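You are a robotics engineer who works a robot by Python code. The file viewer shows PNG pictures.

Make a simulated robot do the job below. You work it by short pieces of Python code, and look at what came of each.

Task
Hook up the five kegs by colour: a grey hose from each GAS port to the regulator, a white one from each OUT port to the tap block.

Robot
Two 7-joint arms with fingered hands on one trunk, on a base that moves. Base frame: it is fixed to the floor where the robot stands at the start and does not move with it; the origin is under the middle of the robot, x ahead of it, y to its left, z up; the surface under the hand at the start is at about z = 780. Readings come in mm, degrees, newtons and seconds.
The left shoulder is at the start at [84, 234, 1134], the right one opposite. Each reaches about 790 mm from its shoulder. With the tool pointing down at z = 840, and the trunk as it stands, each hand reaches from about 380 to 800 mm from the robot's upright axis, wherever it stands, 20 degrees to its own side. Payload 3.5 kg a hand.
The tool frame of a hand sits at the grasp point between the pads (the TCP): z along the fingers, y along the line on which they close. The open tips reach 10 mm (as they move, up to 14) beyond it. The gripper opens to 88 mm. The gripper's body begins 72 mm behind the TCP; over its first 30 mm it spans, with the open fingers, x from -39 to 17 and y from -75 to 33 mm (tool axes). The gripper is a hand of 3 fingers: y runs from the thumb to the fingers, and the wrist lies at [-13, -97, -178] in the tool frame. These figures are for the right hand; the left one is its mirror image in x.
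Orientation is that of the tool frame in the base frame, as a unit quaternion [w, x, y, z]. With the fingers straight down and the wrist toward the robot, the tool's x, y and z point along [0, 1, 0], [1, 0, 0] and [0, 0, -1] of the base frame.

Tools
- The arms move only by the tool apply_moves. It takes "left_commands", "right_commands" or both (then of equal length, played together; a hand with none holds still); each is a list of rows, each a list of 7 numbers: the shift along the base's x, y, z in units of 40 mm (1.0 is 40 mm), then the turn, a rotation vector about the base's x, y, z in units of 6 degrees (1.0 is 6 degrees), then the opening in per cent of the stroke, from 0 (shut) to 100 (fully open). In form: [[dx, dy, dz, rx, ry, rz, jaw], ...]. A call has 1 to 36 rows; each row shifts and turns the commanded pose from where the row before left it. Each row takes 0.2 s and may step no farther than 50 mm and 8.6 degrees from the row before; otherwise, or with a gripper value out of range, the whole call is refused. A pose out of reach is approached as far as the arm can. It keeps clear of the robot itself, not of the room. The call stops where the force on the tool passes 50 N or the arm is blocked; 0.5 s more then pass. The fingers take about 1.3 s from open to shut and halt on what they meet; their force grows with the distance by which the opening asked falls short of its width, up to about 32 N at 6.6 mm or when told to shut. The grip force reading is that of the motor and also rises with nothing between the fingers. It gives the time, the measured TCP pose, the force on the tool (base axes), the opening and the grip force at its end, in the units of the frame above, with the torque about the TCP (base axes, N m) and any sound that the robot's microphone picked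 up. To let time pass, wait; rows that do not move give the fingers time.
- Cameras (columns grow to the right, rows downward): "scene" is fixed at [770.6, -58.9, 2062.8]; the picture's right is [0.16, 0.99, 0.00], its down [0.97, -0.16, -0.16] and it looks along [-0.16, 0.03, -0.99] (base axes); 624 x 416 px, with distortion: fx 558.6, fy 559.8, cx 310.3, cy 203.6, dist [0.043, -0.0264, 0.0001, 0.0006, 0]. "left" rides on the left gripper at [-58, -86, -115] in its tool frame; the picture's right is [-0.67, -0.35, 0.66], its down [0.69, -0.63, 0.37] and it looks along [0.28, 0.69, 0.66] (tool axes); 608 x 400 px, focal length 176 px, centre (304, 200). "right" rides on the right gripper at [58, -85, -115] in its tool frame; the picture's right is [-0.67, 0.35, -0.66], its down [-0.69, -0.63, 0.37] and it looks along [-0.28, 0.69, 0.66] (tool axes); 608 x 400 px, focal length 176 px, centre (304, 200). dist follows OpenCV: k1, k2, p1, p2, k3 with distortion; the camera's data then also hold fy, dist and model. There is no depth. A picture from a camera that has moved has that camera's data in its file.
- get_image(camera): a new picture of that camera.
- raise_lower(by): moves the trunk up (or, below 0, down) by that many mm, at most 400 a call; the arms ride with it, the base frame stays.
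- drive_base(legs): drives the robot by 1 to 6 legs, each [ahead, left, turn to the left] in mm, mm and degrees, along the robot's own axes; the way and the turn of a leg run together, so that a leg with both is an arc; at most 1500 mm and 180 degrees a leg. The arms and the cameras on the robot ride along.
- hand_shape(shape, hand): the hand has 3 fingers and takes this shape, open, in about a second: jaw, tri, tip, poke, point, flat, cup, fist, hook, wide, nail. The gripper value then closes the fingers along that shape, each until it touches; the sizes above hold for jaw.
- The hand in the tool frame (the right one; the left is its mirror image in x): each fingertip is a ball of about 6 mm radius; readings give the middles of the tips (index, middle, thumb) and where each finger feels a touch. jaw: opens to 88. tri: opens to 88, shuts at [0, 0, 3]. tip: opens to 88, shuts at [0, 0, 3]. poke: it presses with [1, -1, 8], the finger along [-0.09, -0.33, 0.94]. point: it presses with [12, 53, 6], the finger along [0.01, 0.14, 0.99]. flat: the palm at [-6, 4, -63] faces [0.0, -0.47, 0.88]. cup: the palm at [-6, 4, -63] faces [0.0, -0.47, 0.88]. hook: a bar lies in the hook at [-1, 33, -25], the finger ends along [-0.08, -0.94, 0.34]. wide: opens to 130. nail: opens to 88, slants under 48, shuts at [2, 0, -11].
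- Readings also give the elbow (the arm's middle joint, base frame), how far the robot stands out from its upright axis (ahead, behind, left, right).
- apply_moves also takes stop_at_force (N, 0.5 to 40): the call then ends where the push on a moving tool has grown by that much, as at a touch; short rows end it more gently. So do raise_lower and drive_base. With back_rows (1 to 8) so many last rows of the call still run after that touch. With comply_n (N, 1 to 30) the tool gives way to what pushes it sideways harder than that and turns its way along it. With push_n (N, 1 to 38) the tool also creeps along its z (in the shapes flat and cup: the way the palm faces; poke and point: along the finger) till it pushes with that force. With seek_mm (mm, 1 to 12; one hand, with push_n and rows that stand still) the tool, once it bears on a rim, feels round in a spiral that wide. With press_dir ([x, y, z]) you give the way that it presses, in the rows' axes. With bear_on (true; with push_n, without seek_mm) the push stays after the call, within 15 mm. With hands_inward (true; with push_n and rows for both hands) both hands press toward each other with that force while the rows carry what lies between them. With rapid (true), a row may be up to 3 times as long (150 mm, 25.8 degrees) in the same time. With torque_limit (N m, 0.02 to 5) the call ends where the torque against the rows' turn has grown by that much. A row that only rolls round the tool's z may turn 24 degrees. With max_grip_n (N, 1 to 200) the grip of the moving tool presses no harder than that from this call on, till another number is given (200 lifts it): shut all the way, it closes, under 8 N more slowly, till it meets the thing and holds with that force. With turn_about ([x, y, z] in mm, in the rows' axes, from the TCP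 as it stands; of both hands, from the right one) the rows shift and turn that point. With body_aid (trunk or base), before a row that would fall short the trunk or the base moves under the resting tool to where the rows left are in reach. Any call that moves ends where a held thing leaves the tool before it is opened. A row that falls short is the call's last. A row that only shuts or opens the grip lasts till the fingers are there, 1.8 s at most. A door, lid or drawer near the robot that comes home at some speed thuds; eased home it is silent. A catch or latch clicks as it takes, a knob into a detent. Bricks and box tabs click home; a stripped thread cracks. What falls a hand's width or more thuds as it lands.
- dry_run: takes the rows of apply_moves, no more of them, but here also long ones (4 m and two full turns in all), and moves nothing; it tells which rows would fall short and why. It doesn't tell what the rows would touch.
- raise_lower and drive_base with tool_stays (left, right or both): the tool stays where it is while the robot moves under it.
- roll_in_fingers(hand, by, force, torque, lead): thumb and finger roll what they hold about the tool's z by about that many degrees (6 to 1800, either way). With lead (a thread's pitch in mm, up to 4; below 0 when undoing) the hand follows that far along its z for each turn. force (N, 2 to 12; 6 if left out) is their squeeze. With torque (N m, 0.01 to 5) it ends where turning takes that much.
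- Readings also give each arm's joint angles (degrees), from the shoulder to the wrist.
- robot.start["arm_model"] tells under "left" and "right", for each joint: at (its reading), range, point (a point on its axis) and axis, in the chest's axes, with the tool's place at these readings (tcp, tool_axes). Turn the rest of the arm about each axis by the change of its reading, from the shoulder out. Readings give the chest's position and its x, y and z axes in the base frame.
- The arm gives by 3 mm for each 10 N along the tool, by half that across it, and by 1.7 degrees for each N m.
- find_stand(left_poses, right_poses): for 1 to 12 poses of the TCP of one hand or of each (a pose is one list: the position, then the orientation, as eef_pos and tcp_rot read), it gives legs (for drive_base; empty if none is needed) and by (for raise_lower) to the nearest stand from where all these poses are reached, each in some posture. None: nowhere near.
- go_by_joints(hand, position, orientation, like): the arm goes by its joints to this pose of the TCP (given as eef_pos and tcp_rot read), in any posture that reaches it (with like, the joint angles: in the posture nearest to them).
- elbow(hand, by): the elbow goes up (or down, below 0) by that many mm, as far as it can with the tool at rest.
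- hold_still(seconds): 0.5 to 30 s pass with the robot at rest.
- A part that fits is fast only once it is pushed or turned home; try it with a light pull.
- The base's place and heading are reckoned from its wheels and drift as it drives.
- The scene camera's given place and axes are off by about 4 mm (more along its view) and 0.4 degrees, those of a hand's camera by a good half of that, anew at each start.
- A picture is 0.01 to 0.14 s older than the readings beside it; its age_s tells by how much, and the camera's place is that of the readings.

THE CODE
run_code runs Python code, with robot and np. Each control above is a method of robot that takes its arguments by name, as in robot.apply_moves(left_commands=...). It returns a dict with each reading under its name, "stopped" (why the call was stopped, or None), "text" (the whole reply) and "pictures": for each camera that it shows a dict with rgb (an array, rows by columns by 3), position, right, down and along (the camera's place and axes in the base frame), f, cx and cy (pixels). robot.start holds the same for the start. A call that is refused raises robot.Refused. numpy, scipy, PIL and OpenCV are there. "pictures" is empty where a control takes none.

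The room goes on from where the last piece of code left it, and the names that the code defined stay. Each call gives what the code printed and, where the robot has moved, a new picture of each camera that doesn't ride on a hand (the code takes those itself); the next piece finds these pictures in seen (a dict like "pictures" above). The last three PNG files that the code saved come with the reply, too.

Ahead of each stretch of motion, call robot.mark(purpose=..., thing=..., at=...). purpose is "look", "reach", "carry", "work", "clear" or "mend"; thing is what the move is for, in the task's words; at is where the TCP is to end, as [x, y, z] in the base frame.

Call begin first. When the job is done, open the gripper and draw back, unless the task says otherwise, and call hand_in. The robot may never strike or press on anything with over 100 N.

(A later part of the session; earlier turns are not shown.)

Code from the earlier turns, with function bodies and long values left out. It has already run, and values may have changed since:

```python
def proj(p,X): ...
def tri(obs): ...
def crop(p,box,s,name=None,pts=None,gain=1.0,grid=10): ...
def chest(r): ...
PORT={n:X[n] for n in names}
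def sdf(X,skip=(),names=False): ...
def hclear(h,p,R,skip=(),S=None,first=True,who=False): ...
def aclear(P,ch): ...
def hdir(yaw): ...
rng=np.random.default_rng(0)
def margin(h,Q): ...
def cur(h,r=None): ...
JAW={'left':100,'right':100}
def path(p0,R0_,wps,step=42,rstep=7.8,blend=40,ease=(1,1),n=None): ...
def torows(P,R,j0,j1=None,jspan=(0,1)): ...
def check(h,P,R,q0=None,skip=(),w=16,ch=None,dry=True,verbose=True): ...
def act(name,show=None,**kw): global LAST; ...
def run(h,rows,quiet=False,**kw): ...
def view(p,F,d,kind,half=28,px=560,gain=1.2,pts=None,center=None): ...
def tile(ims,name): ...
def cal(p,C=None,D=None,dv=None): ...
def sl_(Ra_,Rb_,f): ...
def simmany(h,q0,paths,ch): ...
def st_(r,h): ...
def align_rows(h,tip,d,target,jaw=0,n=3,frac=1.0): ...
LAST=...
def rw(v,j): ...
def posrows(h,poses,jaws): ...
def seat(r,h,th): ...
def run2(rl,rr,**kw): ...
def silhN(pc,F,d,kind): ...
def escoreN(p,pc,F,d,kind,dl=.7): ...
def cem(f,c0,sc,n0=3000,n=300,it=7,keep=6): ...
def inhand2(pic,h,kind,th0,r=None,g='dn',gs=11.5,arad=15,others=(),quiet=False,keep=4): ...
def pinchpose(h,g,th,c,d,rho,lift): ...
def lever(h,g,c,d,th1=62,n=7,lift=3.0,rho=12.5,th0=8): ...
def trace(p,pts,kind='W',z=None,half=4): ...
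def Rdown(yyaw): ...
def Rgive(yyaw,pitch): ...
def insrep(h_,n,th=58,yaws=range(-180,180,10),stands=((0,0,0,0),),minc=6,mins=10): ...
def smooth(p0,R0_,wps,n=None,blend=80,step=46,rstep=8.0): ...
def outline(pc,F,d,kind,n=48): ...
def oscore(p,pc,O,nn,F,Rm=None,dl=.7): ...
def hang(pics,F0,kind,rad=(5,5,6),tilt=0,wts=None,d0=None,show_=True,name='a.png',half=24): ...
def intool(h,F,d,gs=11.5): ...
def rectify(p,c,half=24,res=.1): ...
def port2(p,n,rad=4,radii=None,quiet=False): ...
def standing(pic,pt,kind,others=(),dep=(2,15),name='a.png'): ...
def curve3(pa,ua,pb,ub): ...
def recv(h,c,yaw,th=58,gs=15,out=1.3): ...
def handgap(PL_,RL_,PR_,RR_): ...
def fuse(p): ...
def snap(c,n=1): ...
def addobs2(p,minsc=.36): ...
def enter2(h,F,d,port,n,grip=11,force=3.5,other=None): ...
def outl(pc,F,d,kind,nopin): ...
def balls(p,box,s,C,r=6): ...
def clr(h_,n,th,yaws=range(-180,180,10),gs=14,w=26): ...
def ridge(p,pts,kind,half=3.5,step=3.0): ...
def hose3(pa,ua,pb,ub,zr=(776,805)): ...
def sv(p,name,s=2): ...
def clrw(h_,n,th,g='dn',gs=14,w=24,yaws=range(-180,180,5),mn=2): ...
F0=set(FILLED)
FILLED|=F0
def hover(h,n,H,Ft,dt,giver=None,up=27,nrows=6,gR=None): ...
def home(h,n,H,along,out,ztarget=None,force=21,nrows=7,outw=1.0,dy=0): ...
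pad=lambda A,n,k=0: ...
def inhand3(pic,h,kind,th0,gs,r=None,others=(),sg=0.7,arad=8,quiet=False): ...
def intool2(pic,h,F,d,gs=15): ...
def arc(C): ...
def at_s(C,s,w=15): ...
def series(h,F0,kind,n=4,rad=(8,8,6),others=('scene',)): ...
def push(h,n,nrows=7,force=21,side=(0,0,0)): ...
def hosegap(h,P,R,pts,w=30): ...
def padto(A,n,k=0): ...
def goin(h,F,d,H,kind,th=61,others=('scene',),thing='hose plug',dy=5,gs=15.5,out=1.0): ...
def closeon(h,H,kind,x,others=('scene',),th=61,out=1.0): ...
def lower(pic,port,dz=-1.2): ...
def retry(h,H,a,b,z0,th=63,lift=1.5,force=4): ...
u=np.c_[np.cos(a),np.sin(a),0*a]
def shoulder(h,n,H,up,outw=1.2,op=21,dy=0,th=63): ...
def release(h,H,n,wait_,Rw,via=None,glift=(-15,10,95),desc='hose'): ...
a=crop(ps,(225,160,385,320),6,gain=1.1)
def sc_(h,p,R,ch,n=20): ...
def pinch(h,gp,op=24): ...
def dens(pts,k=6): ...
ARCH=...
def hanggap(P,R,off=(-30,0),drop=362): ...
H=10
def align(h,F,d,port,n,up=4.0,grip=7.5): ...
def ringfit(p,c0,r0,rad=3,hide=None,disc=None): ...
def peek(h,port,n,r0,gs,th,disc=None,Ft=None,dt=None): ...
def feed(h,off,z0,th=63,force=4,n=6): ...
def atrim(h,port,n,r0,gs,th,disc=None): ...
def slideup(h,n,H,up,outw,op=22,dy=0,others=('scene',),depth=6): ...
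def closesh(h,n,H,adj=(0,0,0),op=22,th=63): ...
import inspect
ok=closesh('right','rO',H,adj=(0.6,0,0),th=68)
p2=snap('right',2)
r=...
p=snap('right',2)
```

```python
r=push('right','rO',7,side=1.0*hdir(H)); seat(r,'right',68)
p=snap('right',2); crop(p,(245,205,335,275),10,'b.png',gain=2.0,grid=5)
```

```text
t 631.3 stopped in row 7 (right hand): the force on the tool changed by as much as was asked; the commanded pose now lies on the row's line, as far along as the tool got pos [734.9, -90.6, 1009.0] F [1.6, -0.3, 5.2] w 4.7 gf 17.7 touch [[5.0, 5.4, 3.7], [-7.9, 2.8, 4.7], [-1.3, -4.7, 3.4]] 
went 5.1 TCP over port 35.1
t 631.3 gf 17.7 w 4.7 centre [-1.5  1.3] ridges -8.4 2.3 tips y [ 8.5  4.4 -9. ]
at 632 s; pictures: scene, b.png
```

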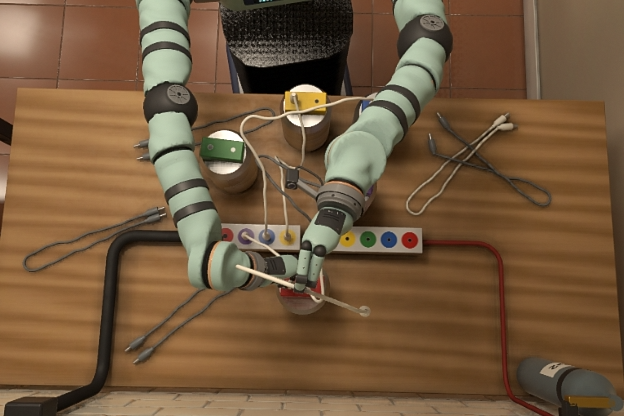

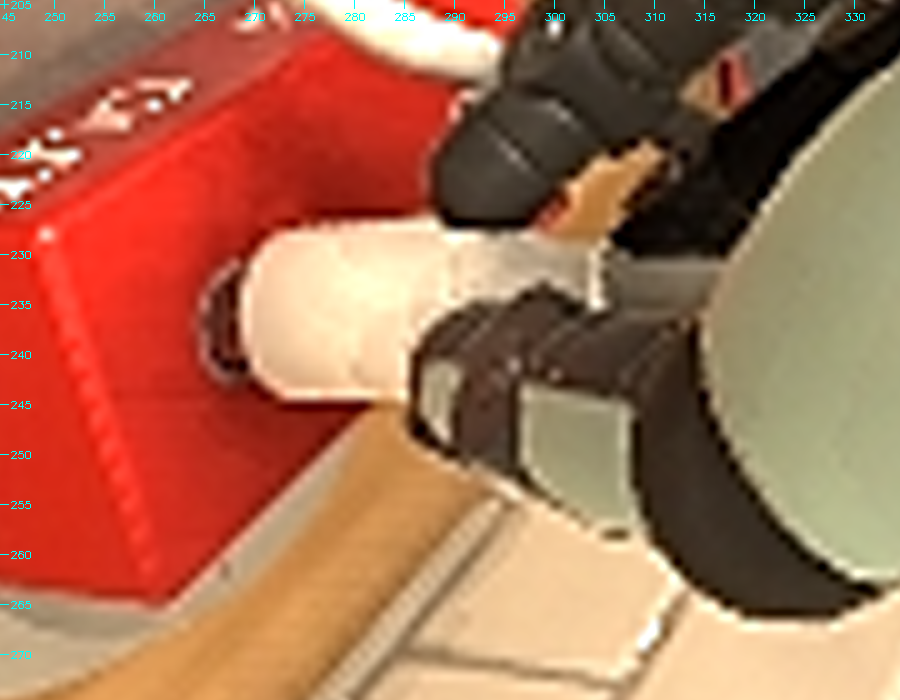

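```python
r=push('right','rO',7,force=22,side=0.6*hdir(H)); seat(r,'right',68); print(r.get('heard'), [l for l in r['text'].split('\n') if 'sound' in l or 'heard' in l or 'snap' in l])
p=snap('right',2); crop(p,(245,205,335,275),10,'b.png',gain=2.0,grid=5)
```

```text
t 634.5 stopped in row 6 (right hand): the force on the tool changed by as much as was asked; the commanded pose now lies on the row's line, as far along as the tool got pos [734.0, -91.0, 1008.9] F [0.8, -1.2, 2.9] w 4.6 gf 18.0 touch [[3.7, 6.0, 2.6], [-8.3, 3.7, 4.5], [-2.8, -4.4, 3.2]] 
went 0.1 TCP over port 35.0
t 634.5 gf 18.0 w 4.6 centre [-2.8  2. ] ridges -8.8 3.0 tips y [ 6.3  5.7 -7.8]
None []
at 635 s; pictures: scene, b.png
```

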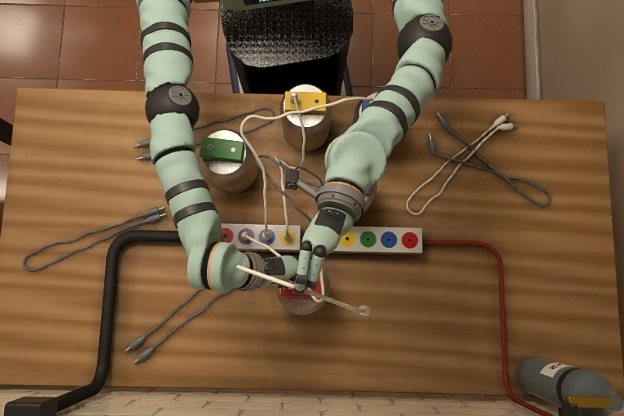

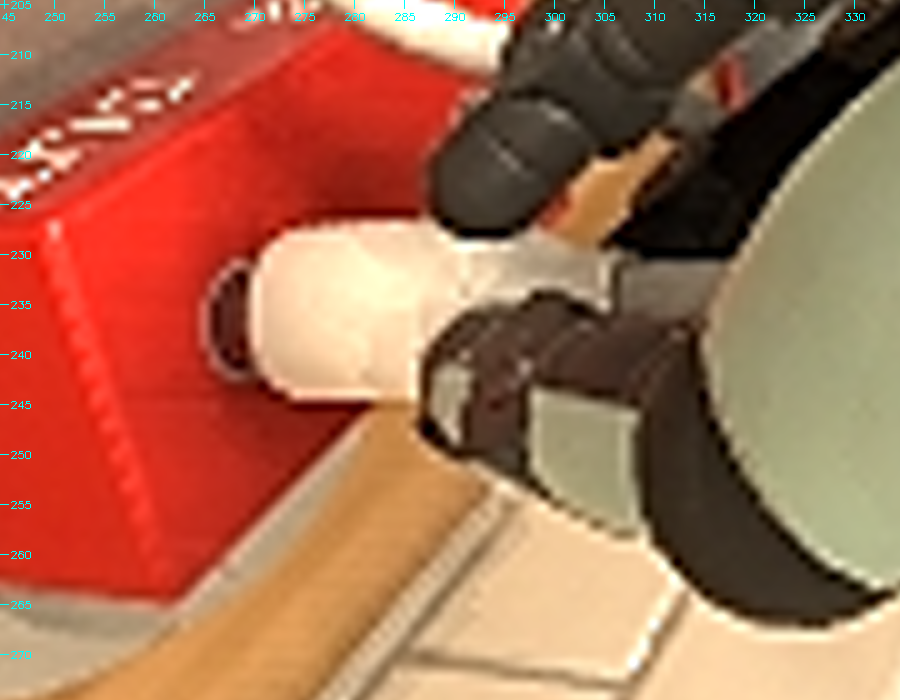

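```python
p=snap('right',6); ps=snap('scene',4); pc=cal(p)
c,s=ringfit(p,PORT['rO'],5.2); print('port',c.round(1),PORT['rO'].round(1),s)
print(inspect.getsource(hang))
F0=c+[0,0,7]
for r_ in (0,1):
    F,d=hang([p],F0,'W',rad=(3,3,4),tilt=6); print('F',F.round(1),'d',d.round(3),'axis at surface',(F+d*(c[2]-F[2])/d[2]-c).round(1))
a=np.arange(16)*np.pi/8; u=np.c_[np.cos(a),np.sin(a),0*a]
crop(p,(255,215,325,255),14,'a.png',gain=2.0,grid=5,pts=proj(pc,np.r_[c+5.2*u,c+np.outer([0,7,29.5,45],[0,0,1]),c+[0,0,7]+7.7*u[::2],c+[0,0,29.5]+7.7*u[::2]]))
print('cam',np.round(pc['position'],1))
```

```text
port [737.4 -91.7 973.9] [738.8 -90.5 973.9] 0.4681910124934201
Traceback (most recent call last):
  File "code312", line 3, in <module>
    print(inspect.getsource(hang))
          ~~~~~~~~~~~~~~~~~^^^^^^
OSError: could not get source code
at 636 s; pictures: none, as the robot has not moved
```

```python
F0=c+[0,0,7]
for r_ in (0,1):
    F,d=hang([p],F0,'W',rad=(3,3,4),tilt=6); print('F',F.round(1),'d',d.round(3),'axis at surface',(F+d*(c[2]-F[2])/d[2]-c).round(1))
a=np.arange(16)*np.pi/8; u=np.c_[np.cos(a),np.sin(a),0*a]
crop(p,(255,215,325,255),14,'a.png',gain=2.0,grid=5,pts=proj(pc,np.r_[c+5.2*u,c+np.outer([0,7,29.5,45],[0,0,1]),c+[0,0,7]+7.7*u[::2],c+[0,0,29.5]+7.7*u[::2]]))
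print('cam',np.round(pc['position'],1))
F,d,Ft,dt=inhand3(p,'right','W',68,27,sg=3)
print(F.round(1),d.round(3),'axis at surface',(F+d*(c[2]-F[2])/d[2]-c).round(1))
```

```text
front [737.4 -90.  982. ] d [0.16, 0.28, -0.95] scores [0.37]
F [737.4 -90.  982. ] d [ 0.2  0.3 -0.9] axis at surface [1.4 4.  0. ]
front [735.4 -91.7 983. ] d [0.02, 0.18, -0.98] scores [0.32]
F [735.4 -91.7 983. ] d [ 0.   0.2 -1. ] axis at surface [-1.7  1.6  0. ]
cam [ 649.7 -193.5 1088.8]
in hand: along 25.6 out -0.1 y -0.4 theta 74.0 side 1.0 score 0.319 | tip [739.8 -89.2 964.9] tilt 7.2
[738.1 -90.1 980.3] [ 0.1  0.1 -1. ] axis at surface [1.4 2.  0. ]
at 636 s; pictures: a.png
```

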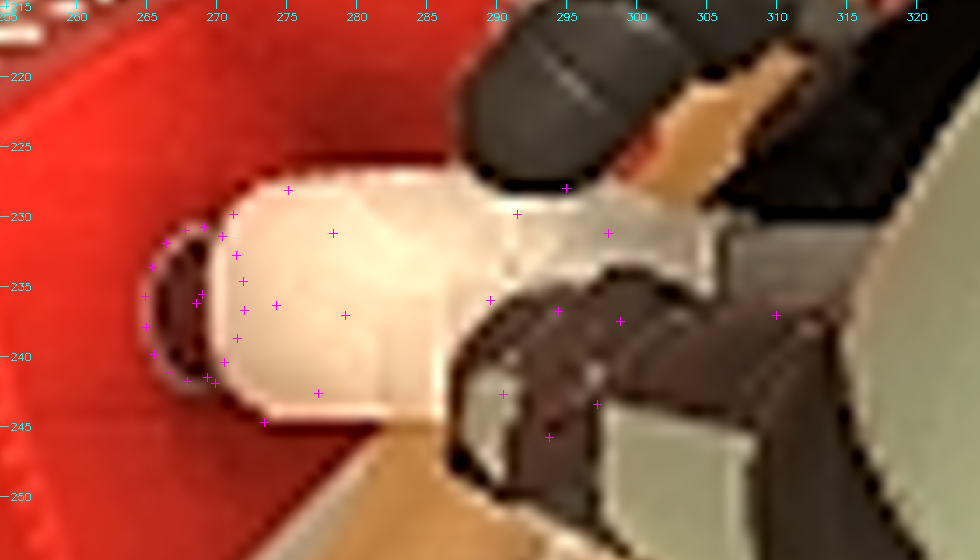

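```python
r=run('right',[rw([1.7,-2.4,0.3],0),rw([0,0,0],0)],quiet=True); st_(r,'right'); seat(r,'right',68)
r=push('right','rO',7,force=21); seat(r,'right',68)
p=snap('right',2); crop(p,(245,205,335,275),10,'b.png',gain=2.0,grid=5)
```

```text
t 636.9 None pos [735.9, -92.1, 1008.0] F [-1.1, -0.7, 3.4] w 4.1 gf 18.3 touch [[5.2, 6.5, 3.5], [-7.9, 3.7, 3.8], [-2.0, -3.6, 2.3]] 
t 636.9 gf 18.3 w 4.1 centre [-2.4  2.6] ridges -9.2 3.3 tips y [ 6.3  5.7 -7.8]
t 639.3 stopped in row 7 (right hand): the force on the tool changed by as much as was asked; the commanded pose now lies on the row's line, as far along as the tool got pos [735.2, -93.0, 1001.1] F [-2.0, -0.6, 3.1] w 4.0 gf 18.6 touch [[3.7, 7.0, 5.8], [-9.3, 5.6, 4.3], [-1.9, -4.3, 1.3]] snap
went 6.9 TCP over port 27.2
t 639.3 gf 18.6 w 4.0 centre [-4.   2.8] ridges -8.7 3.2 tips y [ 6.3  7.5 -6.3]
at 640 s; pictures: scene, b.png
```

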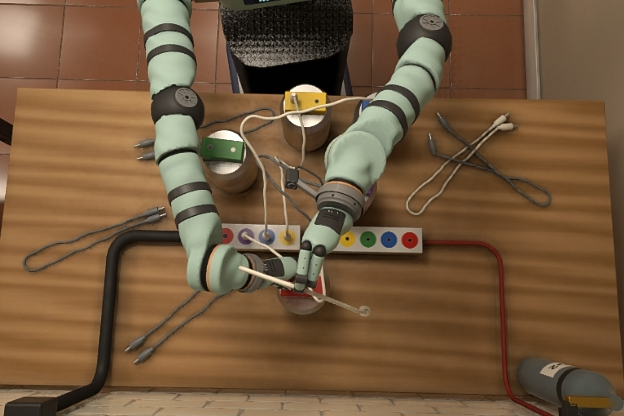

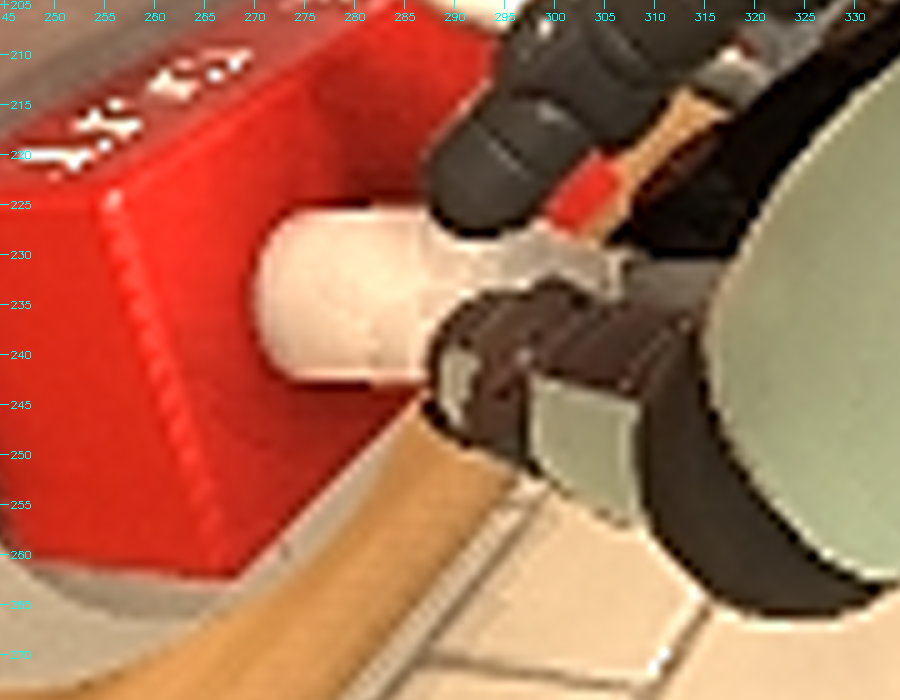

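```python
FILLED.add('rO')
print({k:np.round(np.array(v)[::max(1,len(v)//6)]).tolist() for k,v in ARCH.items()})
```

```text
{'W1': [[415.0, 128.0, 993.0], [428.0, 42.0, 1078.0], [435.0, -79.0, 1077.0], [436.0, -126.0, 1080.0], [477.0, -123.0, 1053.0], [566.0, -114.0, 985.0]], 'W5': [[614.0, -172.0, 861.0], [646.0, -142.0, 952.0], [736.0, -87.0, 1041.0], [764.0, -69.0, 1082.0], [677.0, -43.0, 1089.0], [612.0, -13.0, 1091.0]], 'G5': [[565.0, 84.0, 1000.0], [556.0, -2.0, 1051.0], [521.0, -32.0, 990.0], [473.0, -78.0, 957.0], [473.0, -86.0, 967.0], [545.0, -57.0, 992.0]]}
at 640 s; pictures: none, as the robot has not moved
```

```python
ch=chest(LAST); Tr=PORT['Tr']; print(Tr, cur('left'))
pL,RL=cur('left')
# present short plug
ps=snap('scene',3); pl=snap('left',2)
for psi in (-80,-95,-110,-125):
  for pit in (15,30,45):
    g=np.r_[Tr[:2]-102*hdir(psi+90)[:2],Tr[2]+70+190]; R=Rgive(psi,pit)
    out=[]
    for Hh in (30,45,60,75):
        pr,Rr=recv('right',Tr+[0,0,70],Hh,th=61); out.append(int(handgap(g[None],R[None],pr[None],Rr[None])[0]))
    print(psi,pit,g.round(),sc_('left',g,R,ch),'gap',out,'arches',[int(hosegap('left',[g],[R],ARCH[k],0)[0]) for k in ARCH],'d rO',np.linalg.norm(g-PORT['rO']-[0,0,60]).round())
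for Hh in (15,30,45,60,75):
    pr,Rr=recv('right',Tr+[0,0,70],Hh,th=61); pi_,Ri_=recv('right',Tr+[0,0,0],Hh,th=63)
    print(Hh,sc_('right',pr,Rr,ch),sc_('right',pi_,Ri_,ch),hclear('right',pi_,Ri_,skip=('Tr',),first=False,who=True),[int(min(hosegap('right',[pr,pi_],[Rr,Ri_],ARCH[k],34))) for k in ARCH])
```

```text
[ 604.1 -219.6  830.3] (array([ 761.5,  -71.1, 1350.2]), array([[ 0.5,  0.3,  0.8],
       [ 0.9, -0.1, -0.5],
       [ 0. ,  1. , -0.3]]))
-80 15 [ 504. -237. 1090.] 29/j4=63 gap [59, 78, 89, 92] arches [77, 160, 168] d rO 283.0
-80 30 [ 504. -237. 1090.] 30/j4=78 gap [64, 80, 88, 93] arches [45, 120, 126] d rO 283.0
-80 45 [ 504. -237. 1090.] 30/j4=87 gap [66, 82, 86, 90] arches [14, 84, 81] d rO 283.0
-95 15 [ 503. -211. 1090.] 30/j4=58 gap [78, 89, 92, 96] arches [72, 132, 147] d rO 271.0
-95 30 [ 503. -211. 1090.] 24/j4=70 gap [80, 88, 93, 99] arches [56, 87, 104] d rO 271.0
-95 45 [ 503. -211. 1090.] 30/j4=78 gap [82, 86, 90, 96] arches [23, 42, 53] d rO 271.0
-110 15 [ 508. -185. 1090.] 28/j4=44 gap [89, 92, 96, 102] arches [61, 112, 129] d rO 255.0
-110 30 [ 508. -185. 1090.] 30/j4=55 gap [88, 93, 99, 105] arches [57, 64, 99] d rO 255.0
-110 45 [ 508. -185. 1090.] 30/j4=61 gap [86, 90, 96, 103] arches [53, 15, 49] d rO 255.0
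-125 15 [ 521. -161. 1090.] None gap [92, 96, 102, 108] arches [55, 98, 116] d rO 236.0
-125 30 [ 521. -161. 1090.] None gap [93, 99, 105, 111] arches [56, 54, 78] d rO 236.0
-125 45 [ 521. -161. 1090.] 17/j4=25 gap [90, 96, 103, 111] arches [54, 9, 39] d rO 236.0
15 30/j4=91 30/j4=90 (8.0, 'plugTp', [-10.0, 32.0, -17.0]) [53, 13, 119]
30 30/j4=82 30/j4=80 (16.1, 'plugTp', [-10.0, 32.0, -17.0]) [60, 20, 128]
45 30/j4=70 30/j4=69 (21.6, 'tap', [2.0, -21.0, -16.0]) [68, 27, 136]
60 30/j4=57 30/j4=56 (21.6, 'tap', [2.0, -21.0, -16.0]) [74, 32, 142]
75 24/j4=42 30/j4=41 (21.6, 'tap', [2.0, -21.0, -16.0]) [79, 38, 148]
at 641 s; pictures: none, as the robot has not moved
```

```python
H2=50
pR,RR0=cur('right'); pL,RL=cur('left')
pr,Rr=recv('right',Tr+[0,0,70],H2,th=61); waitR=pr-62*hdir(H2)+[0,0,42]
PR_,RR_=path(pR+[0,0,2],RR0,[(pR-24*hdir(10)+[0,0,34],RR0),(np.array([672,-175,1040.]),sl_(RR0,Rr,.35)),(waitR,Rr)],step=34,blend=25)
check('right',PR_,RR_,w=26,skip=('rO',))
gE=np.r_[Tr[:2]-102*hdir(-15)[:2],Tr[2]+70+192]
PL_,RL_=smooth(pL,RL,[(np.array([735,-160,1280.]),Rgive(-62,55)),(np.array([620,-212,1172.]),Rgive(-96,32)),(gE,Rgive(-105,20))],step=36,rstep=7.5)
check('left',PL_,RL_,w=0)
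k=4; n=max(len(PR_),len(PL_)+k)-1
print(len(PR_),len(PL_),handgap(padto(PL_,n,k),padto(RL_,n,k),padto(PR_,n),padto(RR_,n)).round())
S=np.array([p+102*R[:,0]*np.sign(RL[:,0]@hdir(62))-[0,0,190] for p,R in zip(PL_,RL_)]); print(S[::2].round())
print('short plug to W5',[int(np.linalg.norm(ARCH['W5']-s,axis=1).min()) for s in S]); print('solid',sdf(S-[0,0,16],()).round())
print('to rO',np.linalg.norm(PL_-PORT['rO'],axis=1).round())
print('right-W5',hosegap('right',PR_,RR_,ARCH['W5'],30))
```

```text
rows 11 hand clear (34.4, 'kegr', [2.0, -25.0, -16.0]) at 0 | sim err 0 margin 20 arm clear 90@0 minJ6 84 end [ 119.   77. -108.   75.  -51.  102.    9.] elbow [ 308. -444. 1155.]
  dry: every row is in reach
rows 23 hand clear (123.3, 'kegg', [-2.0, -16.0, -16.0]) at 23 | sim err 67 margin 2 arm clear 27@15 minJ6 1 end [ 148.   19. -126.   54.   12.   72.   79.] elbow [ 342.  140. 1240.]
  dry: left hand would fall short: row 8, 9, 11 (row 8: the arm is stretched; short by 20.0 mm and 7.0 degrees; the last pose is in reach with the trunk moved by -50.0 mm; with body_aid the robot looks for a place from which the rows are in reach)
12 24 [152. 144. 136. 153. 176. 189. 211. 235. 260. 285. 302. 308. 289. 267. 243. 218. 193. 169. 147. 126. 109.  99.  89.  79.  73.  71.  70.  70.]
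[[ 810.   19. 1161.]
 [ 811.   15. 1159.]
 [ 813.    1. 1151.]
 [ 819.  -31. 1135.]
 [ 823.  -75. 1110.]
 [ 812. -121. 1079.]
 [ 782. -161. 1044.]
 [ 743. -199. 1005.]
 [ 690. -219.  962.]
 [ 644. -221.  930.]
 [ 616. -220.  910.]
 [ 605. -220.  903.]]
short plug to W5 [122, 121, 119, 115, 108, 97, 85, 73, 65, 62, 64, 73, 85, 96, 100, 97, 88, 76, 63, 55, 52, 52, 52, 52]
solid [168. 167. 166. 164. 158. 147. 133. 119. 106.  93.  83.  76.  76.  77.  88.  97. 106.  80.  60.  47.  41.  40.  39.  39.]
to rO [377. 377. 375. 372. 366. 358. 349. 338. 327. 315. 303. 290. 279. 270. 263. 259. 259. 261. 266. 272. 276. 279. 280. 281.]
right-W5 [  3   1   4  14  36  52  58  65  83  96 106 112]
at 641 s; pictures: scene
```

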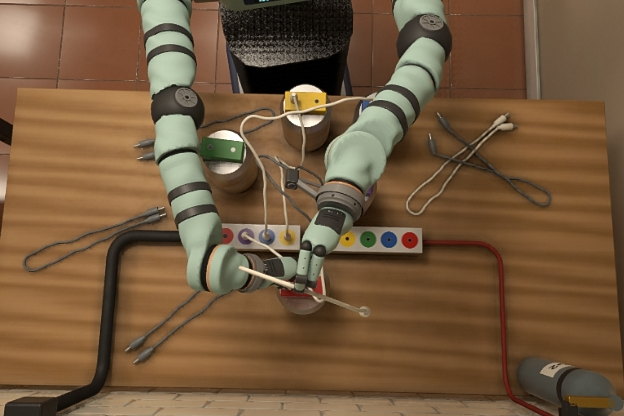

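```python
sgS=np.sign(RL[:,0]@hdir(62)); q0=LAST['left_joint angles']; ch=chest(LAST)
cands=[];paths=[]
for i in range(150):
    psiE=rng.choice([-95,-100,-105]); pitE=rng.choice([20,28,35]); gE=np.r_[Tr[:2]-102*hdir(psiE+90)[:2],Tr[2]+70+192]
    w=[(np.array([rng.uniform(640,730),rng.uniform(-170,-110),rng.uniform(1250,1320)]),Rgive(rng.uniform(-70,-35),rng.uniform(45,70))),(np.array([rng.uniform(540,620),rng.uniform(-230,-170),rng.uniform(1140,1220)]),Rgive(rng.uniform(-95,-65),rng.uniform(25,50))),(gE,Rgive(psiE,pitE))]
    cands.append((w,psiE,pitE)); paths.append(smooth(pL,RL,w,step=36,rstep=7.5))
Qs,E,PJ=simmany('left',q0,paths,ch); T,N,_=Qs.shape; mg=margin('left',Qs.reshape(-1,7)).reshape(T,N); ac=aclear(PJ.reshape(-1,7,3),ch).reshape(T,N)
res=[]
for i,(P,R) in enumerate(paths):
    S=P+102*R[:,:,0]*sgS-[0,0,190]; S3=np.concatenate([S,S+[0,0,50],S+[0,0,100],S-[0,0,15]])
    g5=np.linalg.norm(S3[:,None]-ARCH['W5'][None],axis=2).min(); 
    own=np.linalg.norm(S3[:,None]-(PORT['rO']+np.outer(np.arange(0,120,10),[0,0,1]))[None],axis=2).min()
    res.append((min(mg[:,i].min(),15)-5*E[:,i].max()+min(g5,45)*.5+min(own,45)*.3+min(Qs[:len(P),i,3].min(),35)*.4-len(P)*.3,i,mg[:,i].min(),E[:,i].max(),g5,own,Qs[:,i,3].min(),ac[:,i].min(),np.abs(Qs[:,i,5]).min()))
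res.sort(reverse=True)
for r_ in res[:6]: print(np.round(r_,1),cands[r_[1]][1:],[w[0].round().tolist() for w in cands[r_[1]][0]])
PL_,RL_=paths[res[0][1]]; check('left',PL_,RL_,w=0)
```

```text
[53.6 84.  20.9  0.  39.7 44.8 29.7 53.7  3.7] (np.int64(-105), np.int64(35)) [[720.0, -163.0, 1303.0], [553.0, -196.0, 1154.0], [506.0, -193.0, 1092.0]]
[50.1 28.  22.3  0.  29.5 43.2 38.5 56.2  2.4] (np.int64(-100), np.int64(28)) [[714.0, -140.0, 1266.0], [571.0, -227.0, 1192.0], [504.0, -202.0, 1092.0]]
[49.7 54.  16.   0.  28.6 43.4 38.5 48.3  1.1] (np.int64(-100), np.int64(28)) [[699.0, -167.0, 1282.0], [597.0, -215.0, 1174.0], [504.0, -202.0, 1092.0]]
[48.4 46.  12.4  0.  37.3 36.7 32.3 56.2  4.1] (np.int64(-95), np.int64(35)) [[724.0, -158.0, 1289.0], [562.0, -190.0, 1215.0], [503.0, -211.0, 1092.0]]
[46.2 16.  16.3  0.  25.4 36.9 37.4 52.9  1.3] (np.int64(-105), np.int64(35)) [[674.0, -158.0, 1268.0], [591.0, -202.0, 1217.0], [506.0, -193.0, 1092.0]]
[45.3 15.  28.4  0.  27.1 31.3 38.6 67.8  3.2] (np.int64(-100), np.int64(35)) [[683.0, -155.0, 1300.0], [584.0, -223.0, 1197.0], [504.0, -202.0, 1092.0]]
rows 21 hand clear (117.9, 'kegg', [-2.0, -16.0, -16.0]) at 21 | sim err 0 margin 22 arm clear 54@7 minJ6 4 end [ 142.   26. -119.   63.   23.   64.   69.] elbow [ 364.  179. 1225.]
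  dry: left hand would fall short: row 14, 15, 16, 17, 18, 19, 20 (row 14: the arm would meet the other arm; short by 12.0 mm and 2.0 degrees; the last pose is in reach with the trunk moved by -50.0 mm; with body_aid the robot looks for a place from which the rows ar
at 641 s; pictures: scene
```

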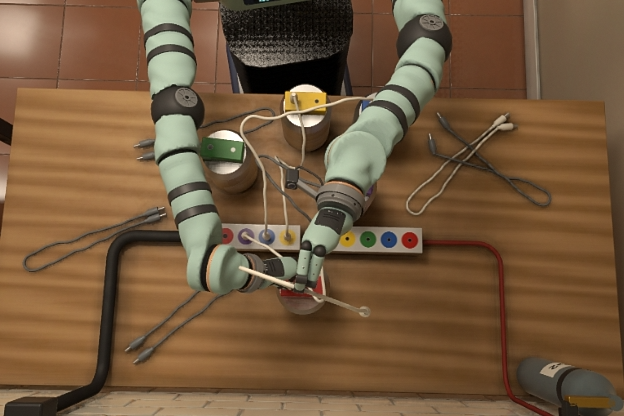

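```python
w=cands[84][0]; gE=w[2][0]; w=[w[0],w[1],(gE,Rgive(-105,30))]
PL_,RL_=smooth(pL,RL,w,step=36,rstep=7.5)
rr=torows(PR_,RR_,30,34); k=3; rl=[[0,0,0,0,0,0,0]]*k+torows(PL_,RL_,0)
n=max(len(rr),len(rl)); rr2=rr+[[0]*6+[34]]*(n-len(rr))
print(n,robot.dry_run(left_commands=rl,right_commands=rr2)['text'][:500])
print(handgap(padto(PL_,n,k),padto(RL_,n,k),padto(PR_,n),padto(RR_,n)).round())
for a in ARCH: print(a,hosegap('left',PL_,RL_,ARCH[a],0))
```

```text
24 every row is in reach
left fingertips at the last pose, as now bent (base frame): [[505.0, -191.0, 1102.0], [521.0, -170.0, 1133.0], [509.0, -180.0, 1096.0]]
right fingertips at the last pose, as now bent (base frame): [[554.0, -268.0, 950.0], [565.0, -254.0, 958.0], [569.0, -271.0, 956.0]]
[152. 144. 136. 153. 175. 188. 209. 231. 252. 273. 280. 262. 233. 207. 184. 164. 143. 125. 110.  94.  84.  77.  74.  72.  72.]
W1 [235 234 234 234 233 233 233 229 216 200 182 165 149 133 117 102  89  76  68  63  61  60]
W5 [177 177 177 176 174 172 168 163 157 151 144 138 131 123 114 103  93  84  78  74  73  72]
G5 [197 197 197 196 195 193 192 189 184 177 169 160 153 145 135 126 117 110 105 102 101 100]
at 641 s; pictures: scene
```

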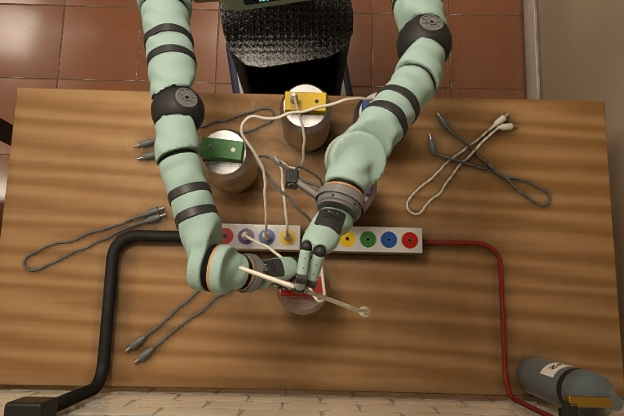

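```python
robot.mark(purpose='clear',thing='white hose in the red keg OUT port',at=[float(v) for v in pR+[0,0,2]])
r=run('right',[rw([0,0,2],30),rw([0,0,0],30),rw([0,0,0],30)],quiet=True); st_(r,'right')
robot.mark(purpose='carry',thing='white hose to the red port of the tap block',at=[float(v) for v in gE])
r=run2(rl,rr2); st_(r,'left'); st_(r,'right'); print(r['left_fingertips'])
r=act('hold_still',seconds=4); print(r['left_mean force'])
pl=snap('left'); pr_=snap('right'); sv(pl,'a.png'); sv(pr_,'b.png')
```

```text
t 641.8 None pos [736.5, -92.7, 1001.5] F [-0.4, -0.3, 0.0] w 26.5 gf 0.1 touch None 
t 647.6 None pos [506.9, -192.4, 1091.3] F [1.0, 0.8, -0.9] w 0.1 gf 11.9 touch None 
t 647.6 None pos [562.3, -269.0, 957.0] F [0.0, -0.4, -0.7] w 29.3 gf 0.0 touch None 
[[-2.7, 4.4, -9.4], [6.5, -2.2, -49.0], [-1.5, -9.3, -10.6]]
[0.2, 0.13, -0.3]
at 652 s; pictures: scene, a.png, b.png
```

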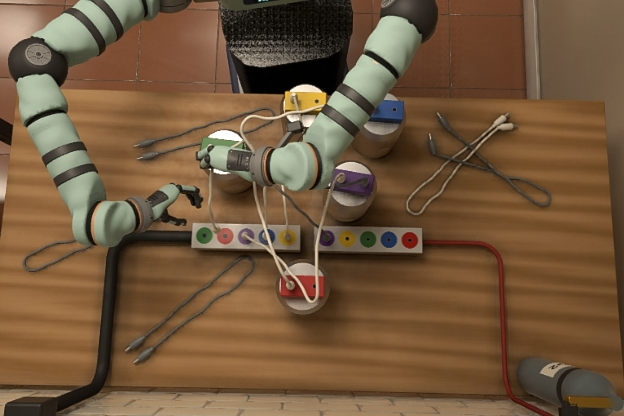

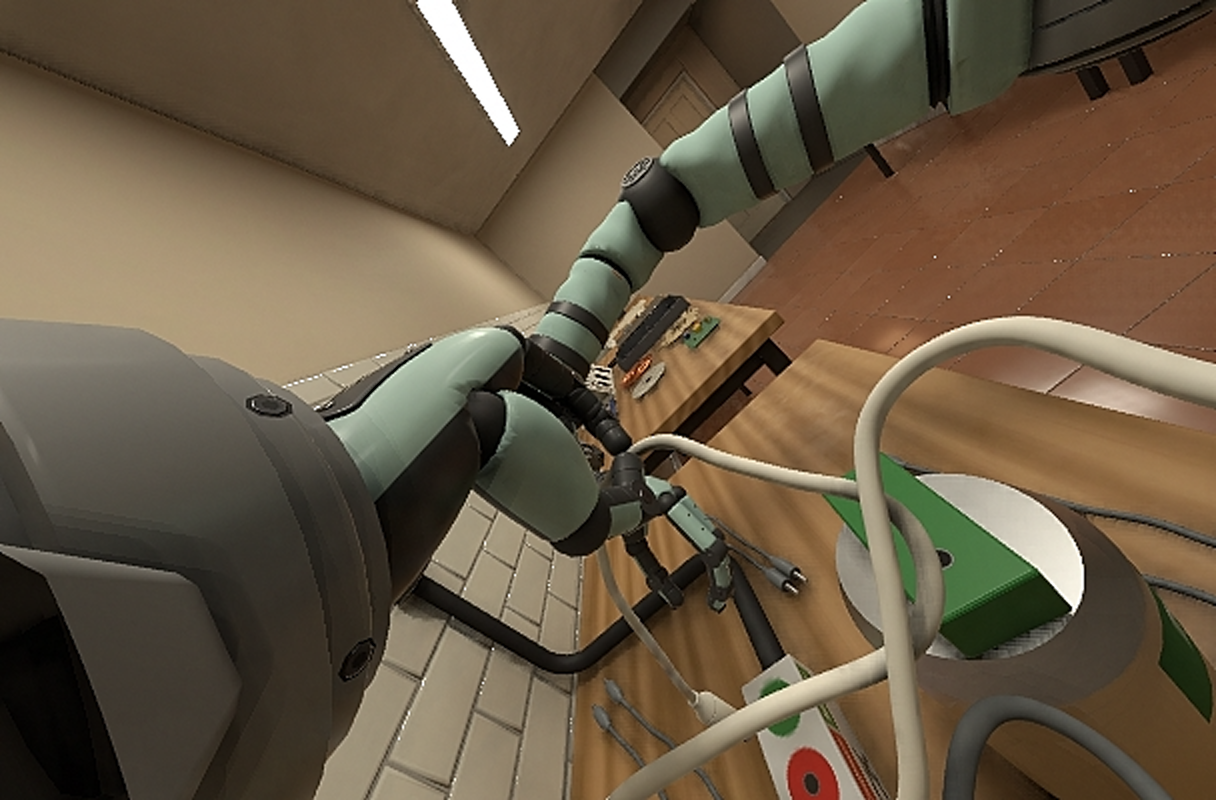

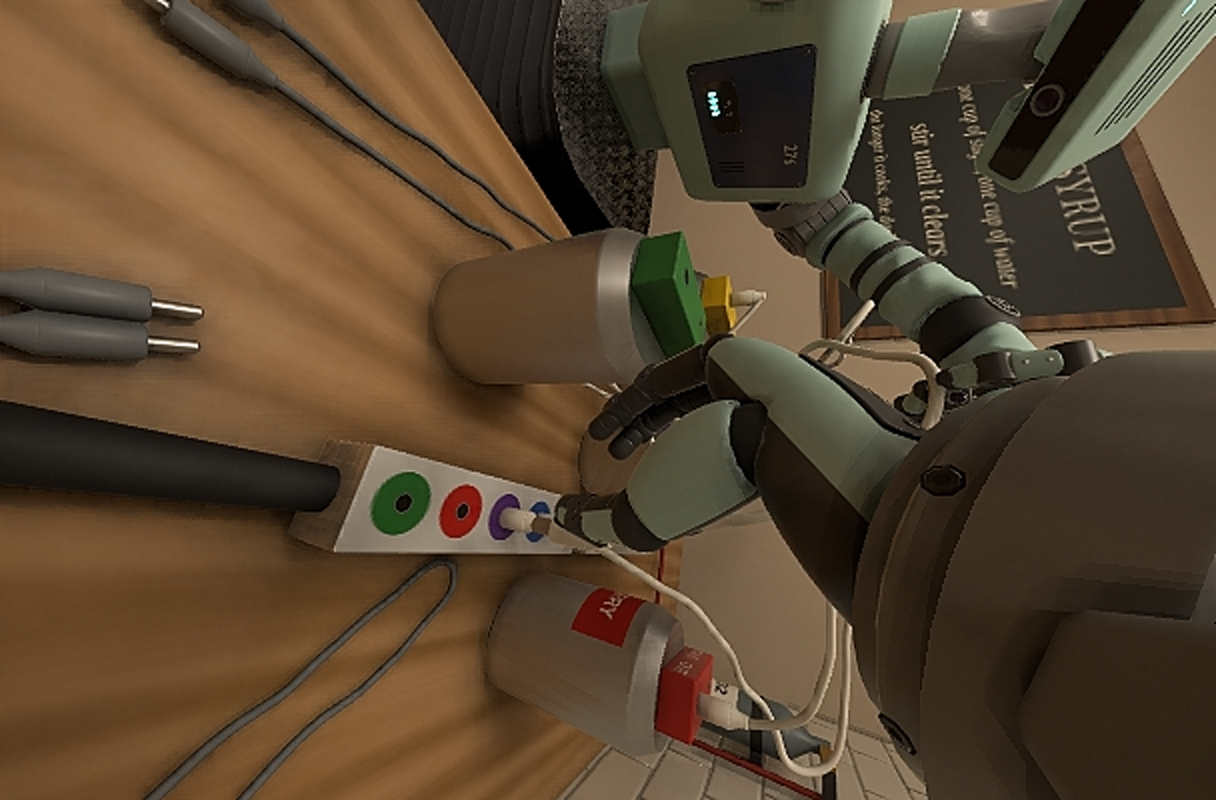

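```python
ps=snap('scene',2); pl=snap('left'); pr_=snap('right')
X,e=tri([(pr_,(275,263)),(ps,(218.5,229))]); print(X,e)
F,d=hang([pr_,ps,pl],X,'W',rad=(10,10,10),wts=[1,.6,.4]); tile([view(p,F,d,'W') for p in (pr_,ps,pl)],'a.png'); print(F,d, F-Tr)
```

```text
[ 603.8 -224.3  908.7] [array([-0.8,  2.1]), array([ 0.2, -1.2])]
front [ 601.1 -225.3  911.4] d [0.0, 0.0, -1.0] scores [0.27, 0.31, 0.3]
[ 601.1 -225.3  911.4] [ 0.  0. -1.] [-3.  -5.7 81.1]
at 652 s; pictures: a.png
```

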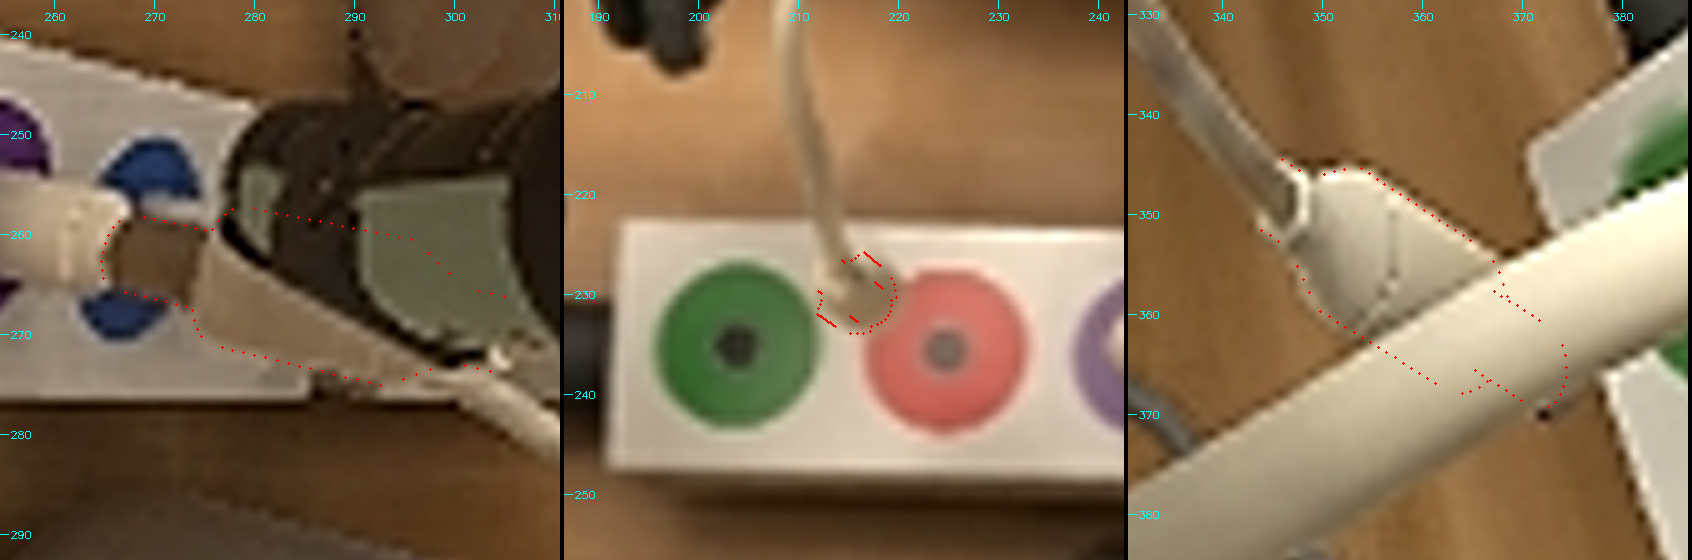

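```python
h='right'; H=H2
Fm,pics=series(h,F,'W',n=4,rad=(4,4,4),others=('scene','left'))
F2,d2=goin(h,Fm,np.array([0,0,-1.]),H,'W',thing='free plug of the white hose from the red keg',others=('scene',))
p=snap(h,2); crop(p,(245,205,335,275),10,'b.png',gain=2.0,grid=5)
```

```text
front [ 601.  -225.2  911.7] d [0.0, 0.0, -1.0] scores [0.27, 0.31, 0.3]
front [ 601.1 -225.3  911.4] d [0.0, 0.0, -1.0] scores [0.28, 0.31, 0.29]
front [ 601.1 -225.3  911.4] d [0.0, 0.0, -1.0] scores [0.28, 0.31, 0.31]
front [ 601.1 -225.3  911.4] d [0.0, 0.0, -1.0] scores [0.27, 0.31, 0.3]
mean [ 601.1 -225.3  911.5] spread [0.1 0.1 0.2]
rows 6 hand clear (52.4, 'kegg', [5.0, 36.0, -17.0]) at 2 | sim err 0 margin 39 arm clear 144@5 minJ6 99 end [ 114.   66. -106.   65.  -49.   99.    9.] elbow [ 351. -408. 1135.]
  dry: every row is in reach
t 653.3 None pos [602.8, -229.6, 929.4] F [-0.2, 0.1, -0.4] w 29.3 gf 0.1 touch None 
[-0.5  0.7 -0.2]
front [ 601.  -224.   910.1] d [0.01, -0.03, -1.0] scores [0.37, 0.42]
plug in tool: along 15.2 out 1.2 y 4.7 theta 61.0
plug in tool: along 16.4 out 2.4 y 6.0 theta 60.2
use [16.   2.   5.5]
at 653 s; pictures: scene, a.png, b.png
```

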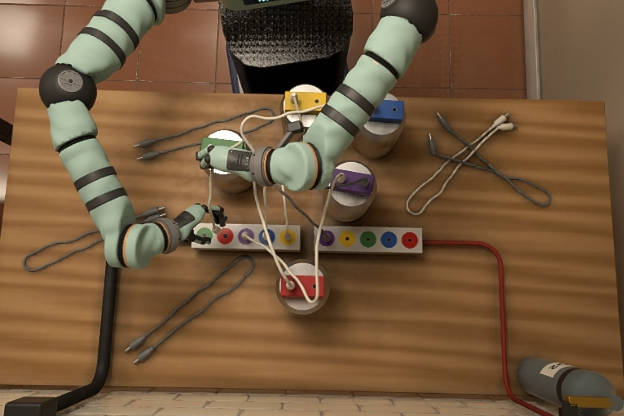

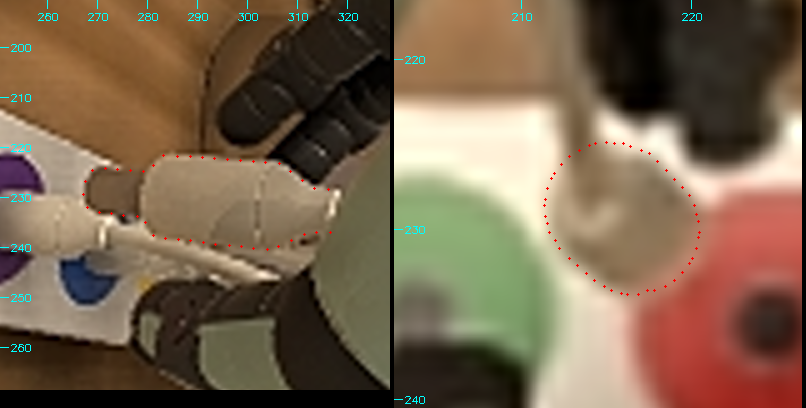

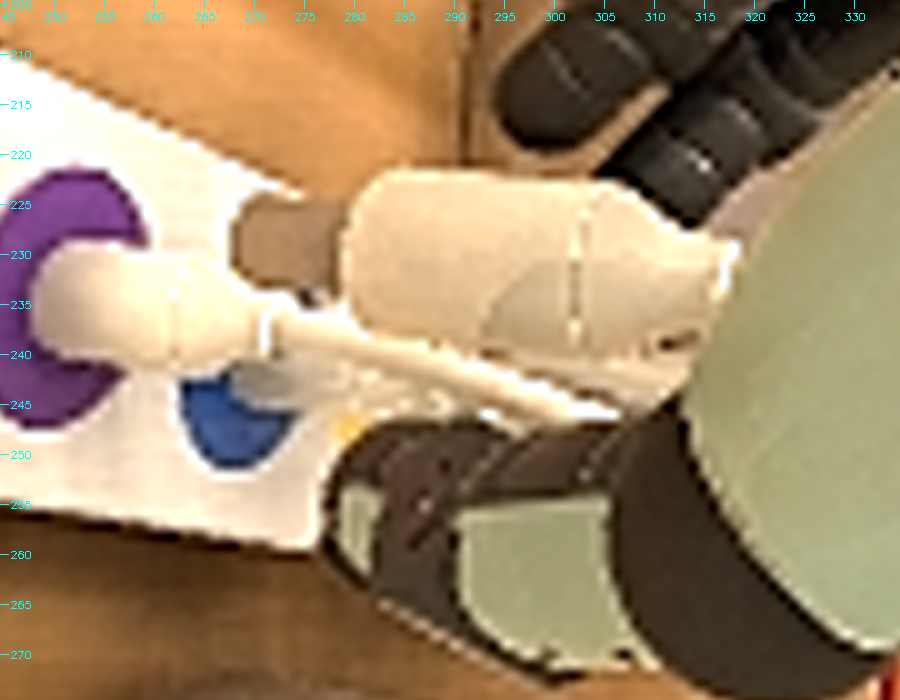

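```python
F,d,Ft,dt=closeon(h,H,'W',goin.x,out=1.5)
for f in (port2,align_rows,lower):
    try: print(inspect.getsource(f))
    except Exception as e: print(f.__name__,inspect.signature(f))
```

```text
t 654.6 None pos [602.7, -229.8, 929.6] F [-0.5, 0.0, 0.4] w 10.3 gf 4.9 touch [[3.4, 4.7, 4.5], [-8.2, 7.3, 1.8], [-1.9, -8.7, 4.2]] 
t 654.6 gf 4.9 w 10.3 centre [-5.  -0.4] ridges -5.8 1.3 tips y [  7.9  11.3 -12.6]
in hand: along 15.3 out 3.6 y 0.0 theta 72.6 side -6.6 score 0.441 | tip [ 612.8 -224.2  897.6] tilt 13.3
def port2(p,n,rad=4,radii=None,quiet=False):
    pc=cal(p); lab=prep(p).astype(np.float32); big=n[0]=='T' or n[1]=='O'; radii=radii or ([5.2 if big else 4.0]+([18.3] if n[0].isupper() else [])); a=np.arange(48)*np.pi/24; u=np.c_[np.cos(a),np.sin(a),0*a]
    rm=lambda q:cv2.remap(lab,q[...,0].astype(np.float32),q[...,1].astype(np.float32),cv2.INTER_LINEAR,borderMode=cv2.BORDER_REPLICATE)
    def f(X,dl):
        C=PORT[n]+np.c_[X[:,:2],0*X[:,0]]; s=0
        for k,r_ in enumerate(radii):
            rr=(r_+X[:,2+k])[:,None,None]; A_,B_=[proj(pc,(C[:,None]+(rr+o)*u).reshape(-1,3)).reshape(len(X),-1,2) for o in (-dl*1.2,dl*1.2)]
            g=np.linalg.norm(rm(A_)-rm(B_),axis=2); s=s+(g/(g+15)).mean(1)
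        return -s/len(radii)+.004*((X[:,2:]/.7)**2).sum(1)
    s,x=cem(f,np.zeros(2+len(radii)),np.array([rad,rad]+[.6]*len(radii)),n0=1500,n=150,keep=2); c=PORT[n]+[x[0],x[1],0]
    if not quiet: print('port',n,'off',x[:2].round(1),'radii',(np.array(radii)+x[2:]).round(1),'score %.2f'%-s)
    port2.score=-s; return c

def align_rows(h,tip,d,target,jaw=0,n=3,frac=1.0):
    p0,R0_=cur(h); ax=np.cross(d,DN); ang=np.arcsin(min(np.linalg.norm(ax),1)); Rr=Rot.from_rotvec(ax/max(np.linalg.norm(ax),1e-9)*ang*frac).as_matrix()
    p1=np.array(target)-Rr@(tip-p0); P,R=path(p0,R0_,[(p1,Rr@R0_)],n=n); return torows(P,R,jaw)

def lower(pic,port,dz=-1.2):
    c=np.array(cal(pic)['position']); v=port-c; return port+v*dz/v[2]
at 655 s; pictures: scene, a.png
```

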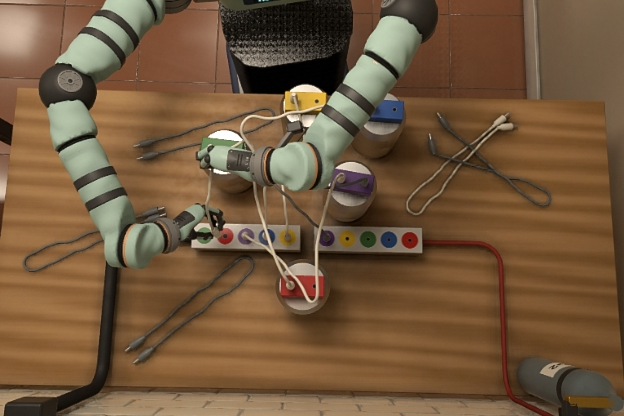

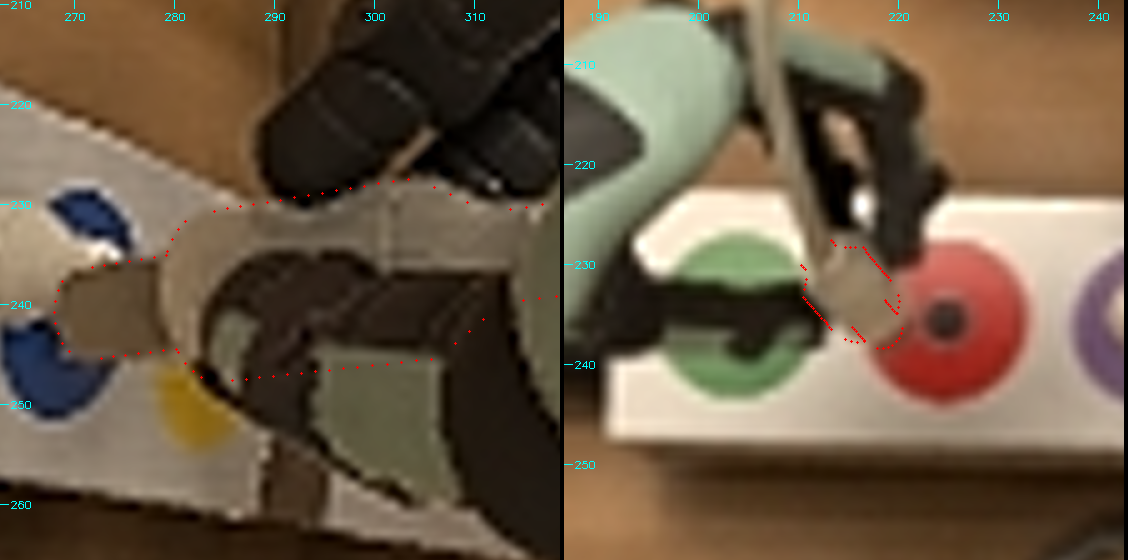

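```python
th_,sd_=np.radians(69),np.radians(-4.5); dt2=np.array([np.cos(th_)*np.cos(sd_),np.sin(sd_),np.sin(th_)*np.cos(sd_)]); Ft2=Ft-15.3*dt+15.3*dt2
r=hover(h,'Tr',H,Ft2,dt2,giver=np.array([6,4.5,-56.])); seat(r,h,69); print(r['left_force'])
p=snap(h,4); ps=snap('scene',2); F,d,Ft,dt=inhand3(p,h,'W',69,15.3,others=[ps],sg=1.2); port=port2(p,'Tr'); port2(ps,'Tr'); tile([view(q,F,d,'W') for q in (p,ps)],'a.png')
```

```text
t 656.5 None pos [601.7, -223.8, 875.5] F [0.7, 1.0, -0.2] w 8.4 gf 5.2 touch [[1.0, 4.7, 3.6], [-7.6, 7.3, 3.2], [-1.0, -7.2, 3.3]] 
t 656.5 gf 5.2 w 8.4 centre [-6.  -0.2] ridges -5.0 2.2 tips y [  5.9  11.6 -11.2]
[0.2, -0.1, -0.5]
in hand: along 16.9 out 3.4 y -0.7 theta 75.6 side -5.5 score 0.430 | tip [ 607.8 -218.   840.7] tilt 6.5
port Tr off [-1.2 -0.9] radii [ 5.3 17.9] score 0.56
port Tr off [ 0.4 -0.3] radii [ 5.9 18.1] score 0.26
at 657 s; pictures: scene, a.png
```

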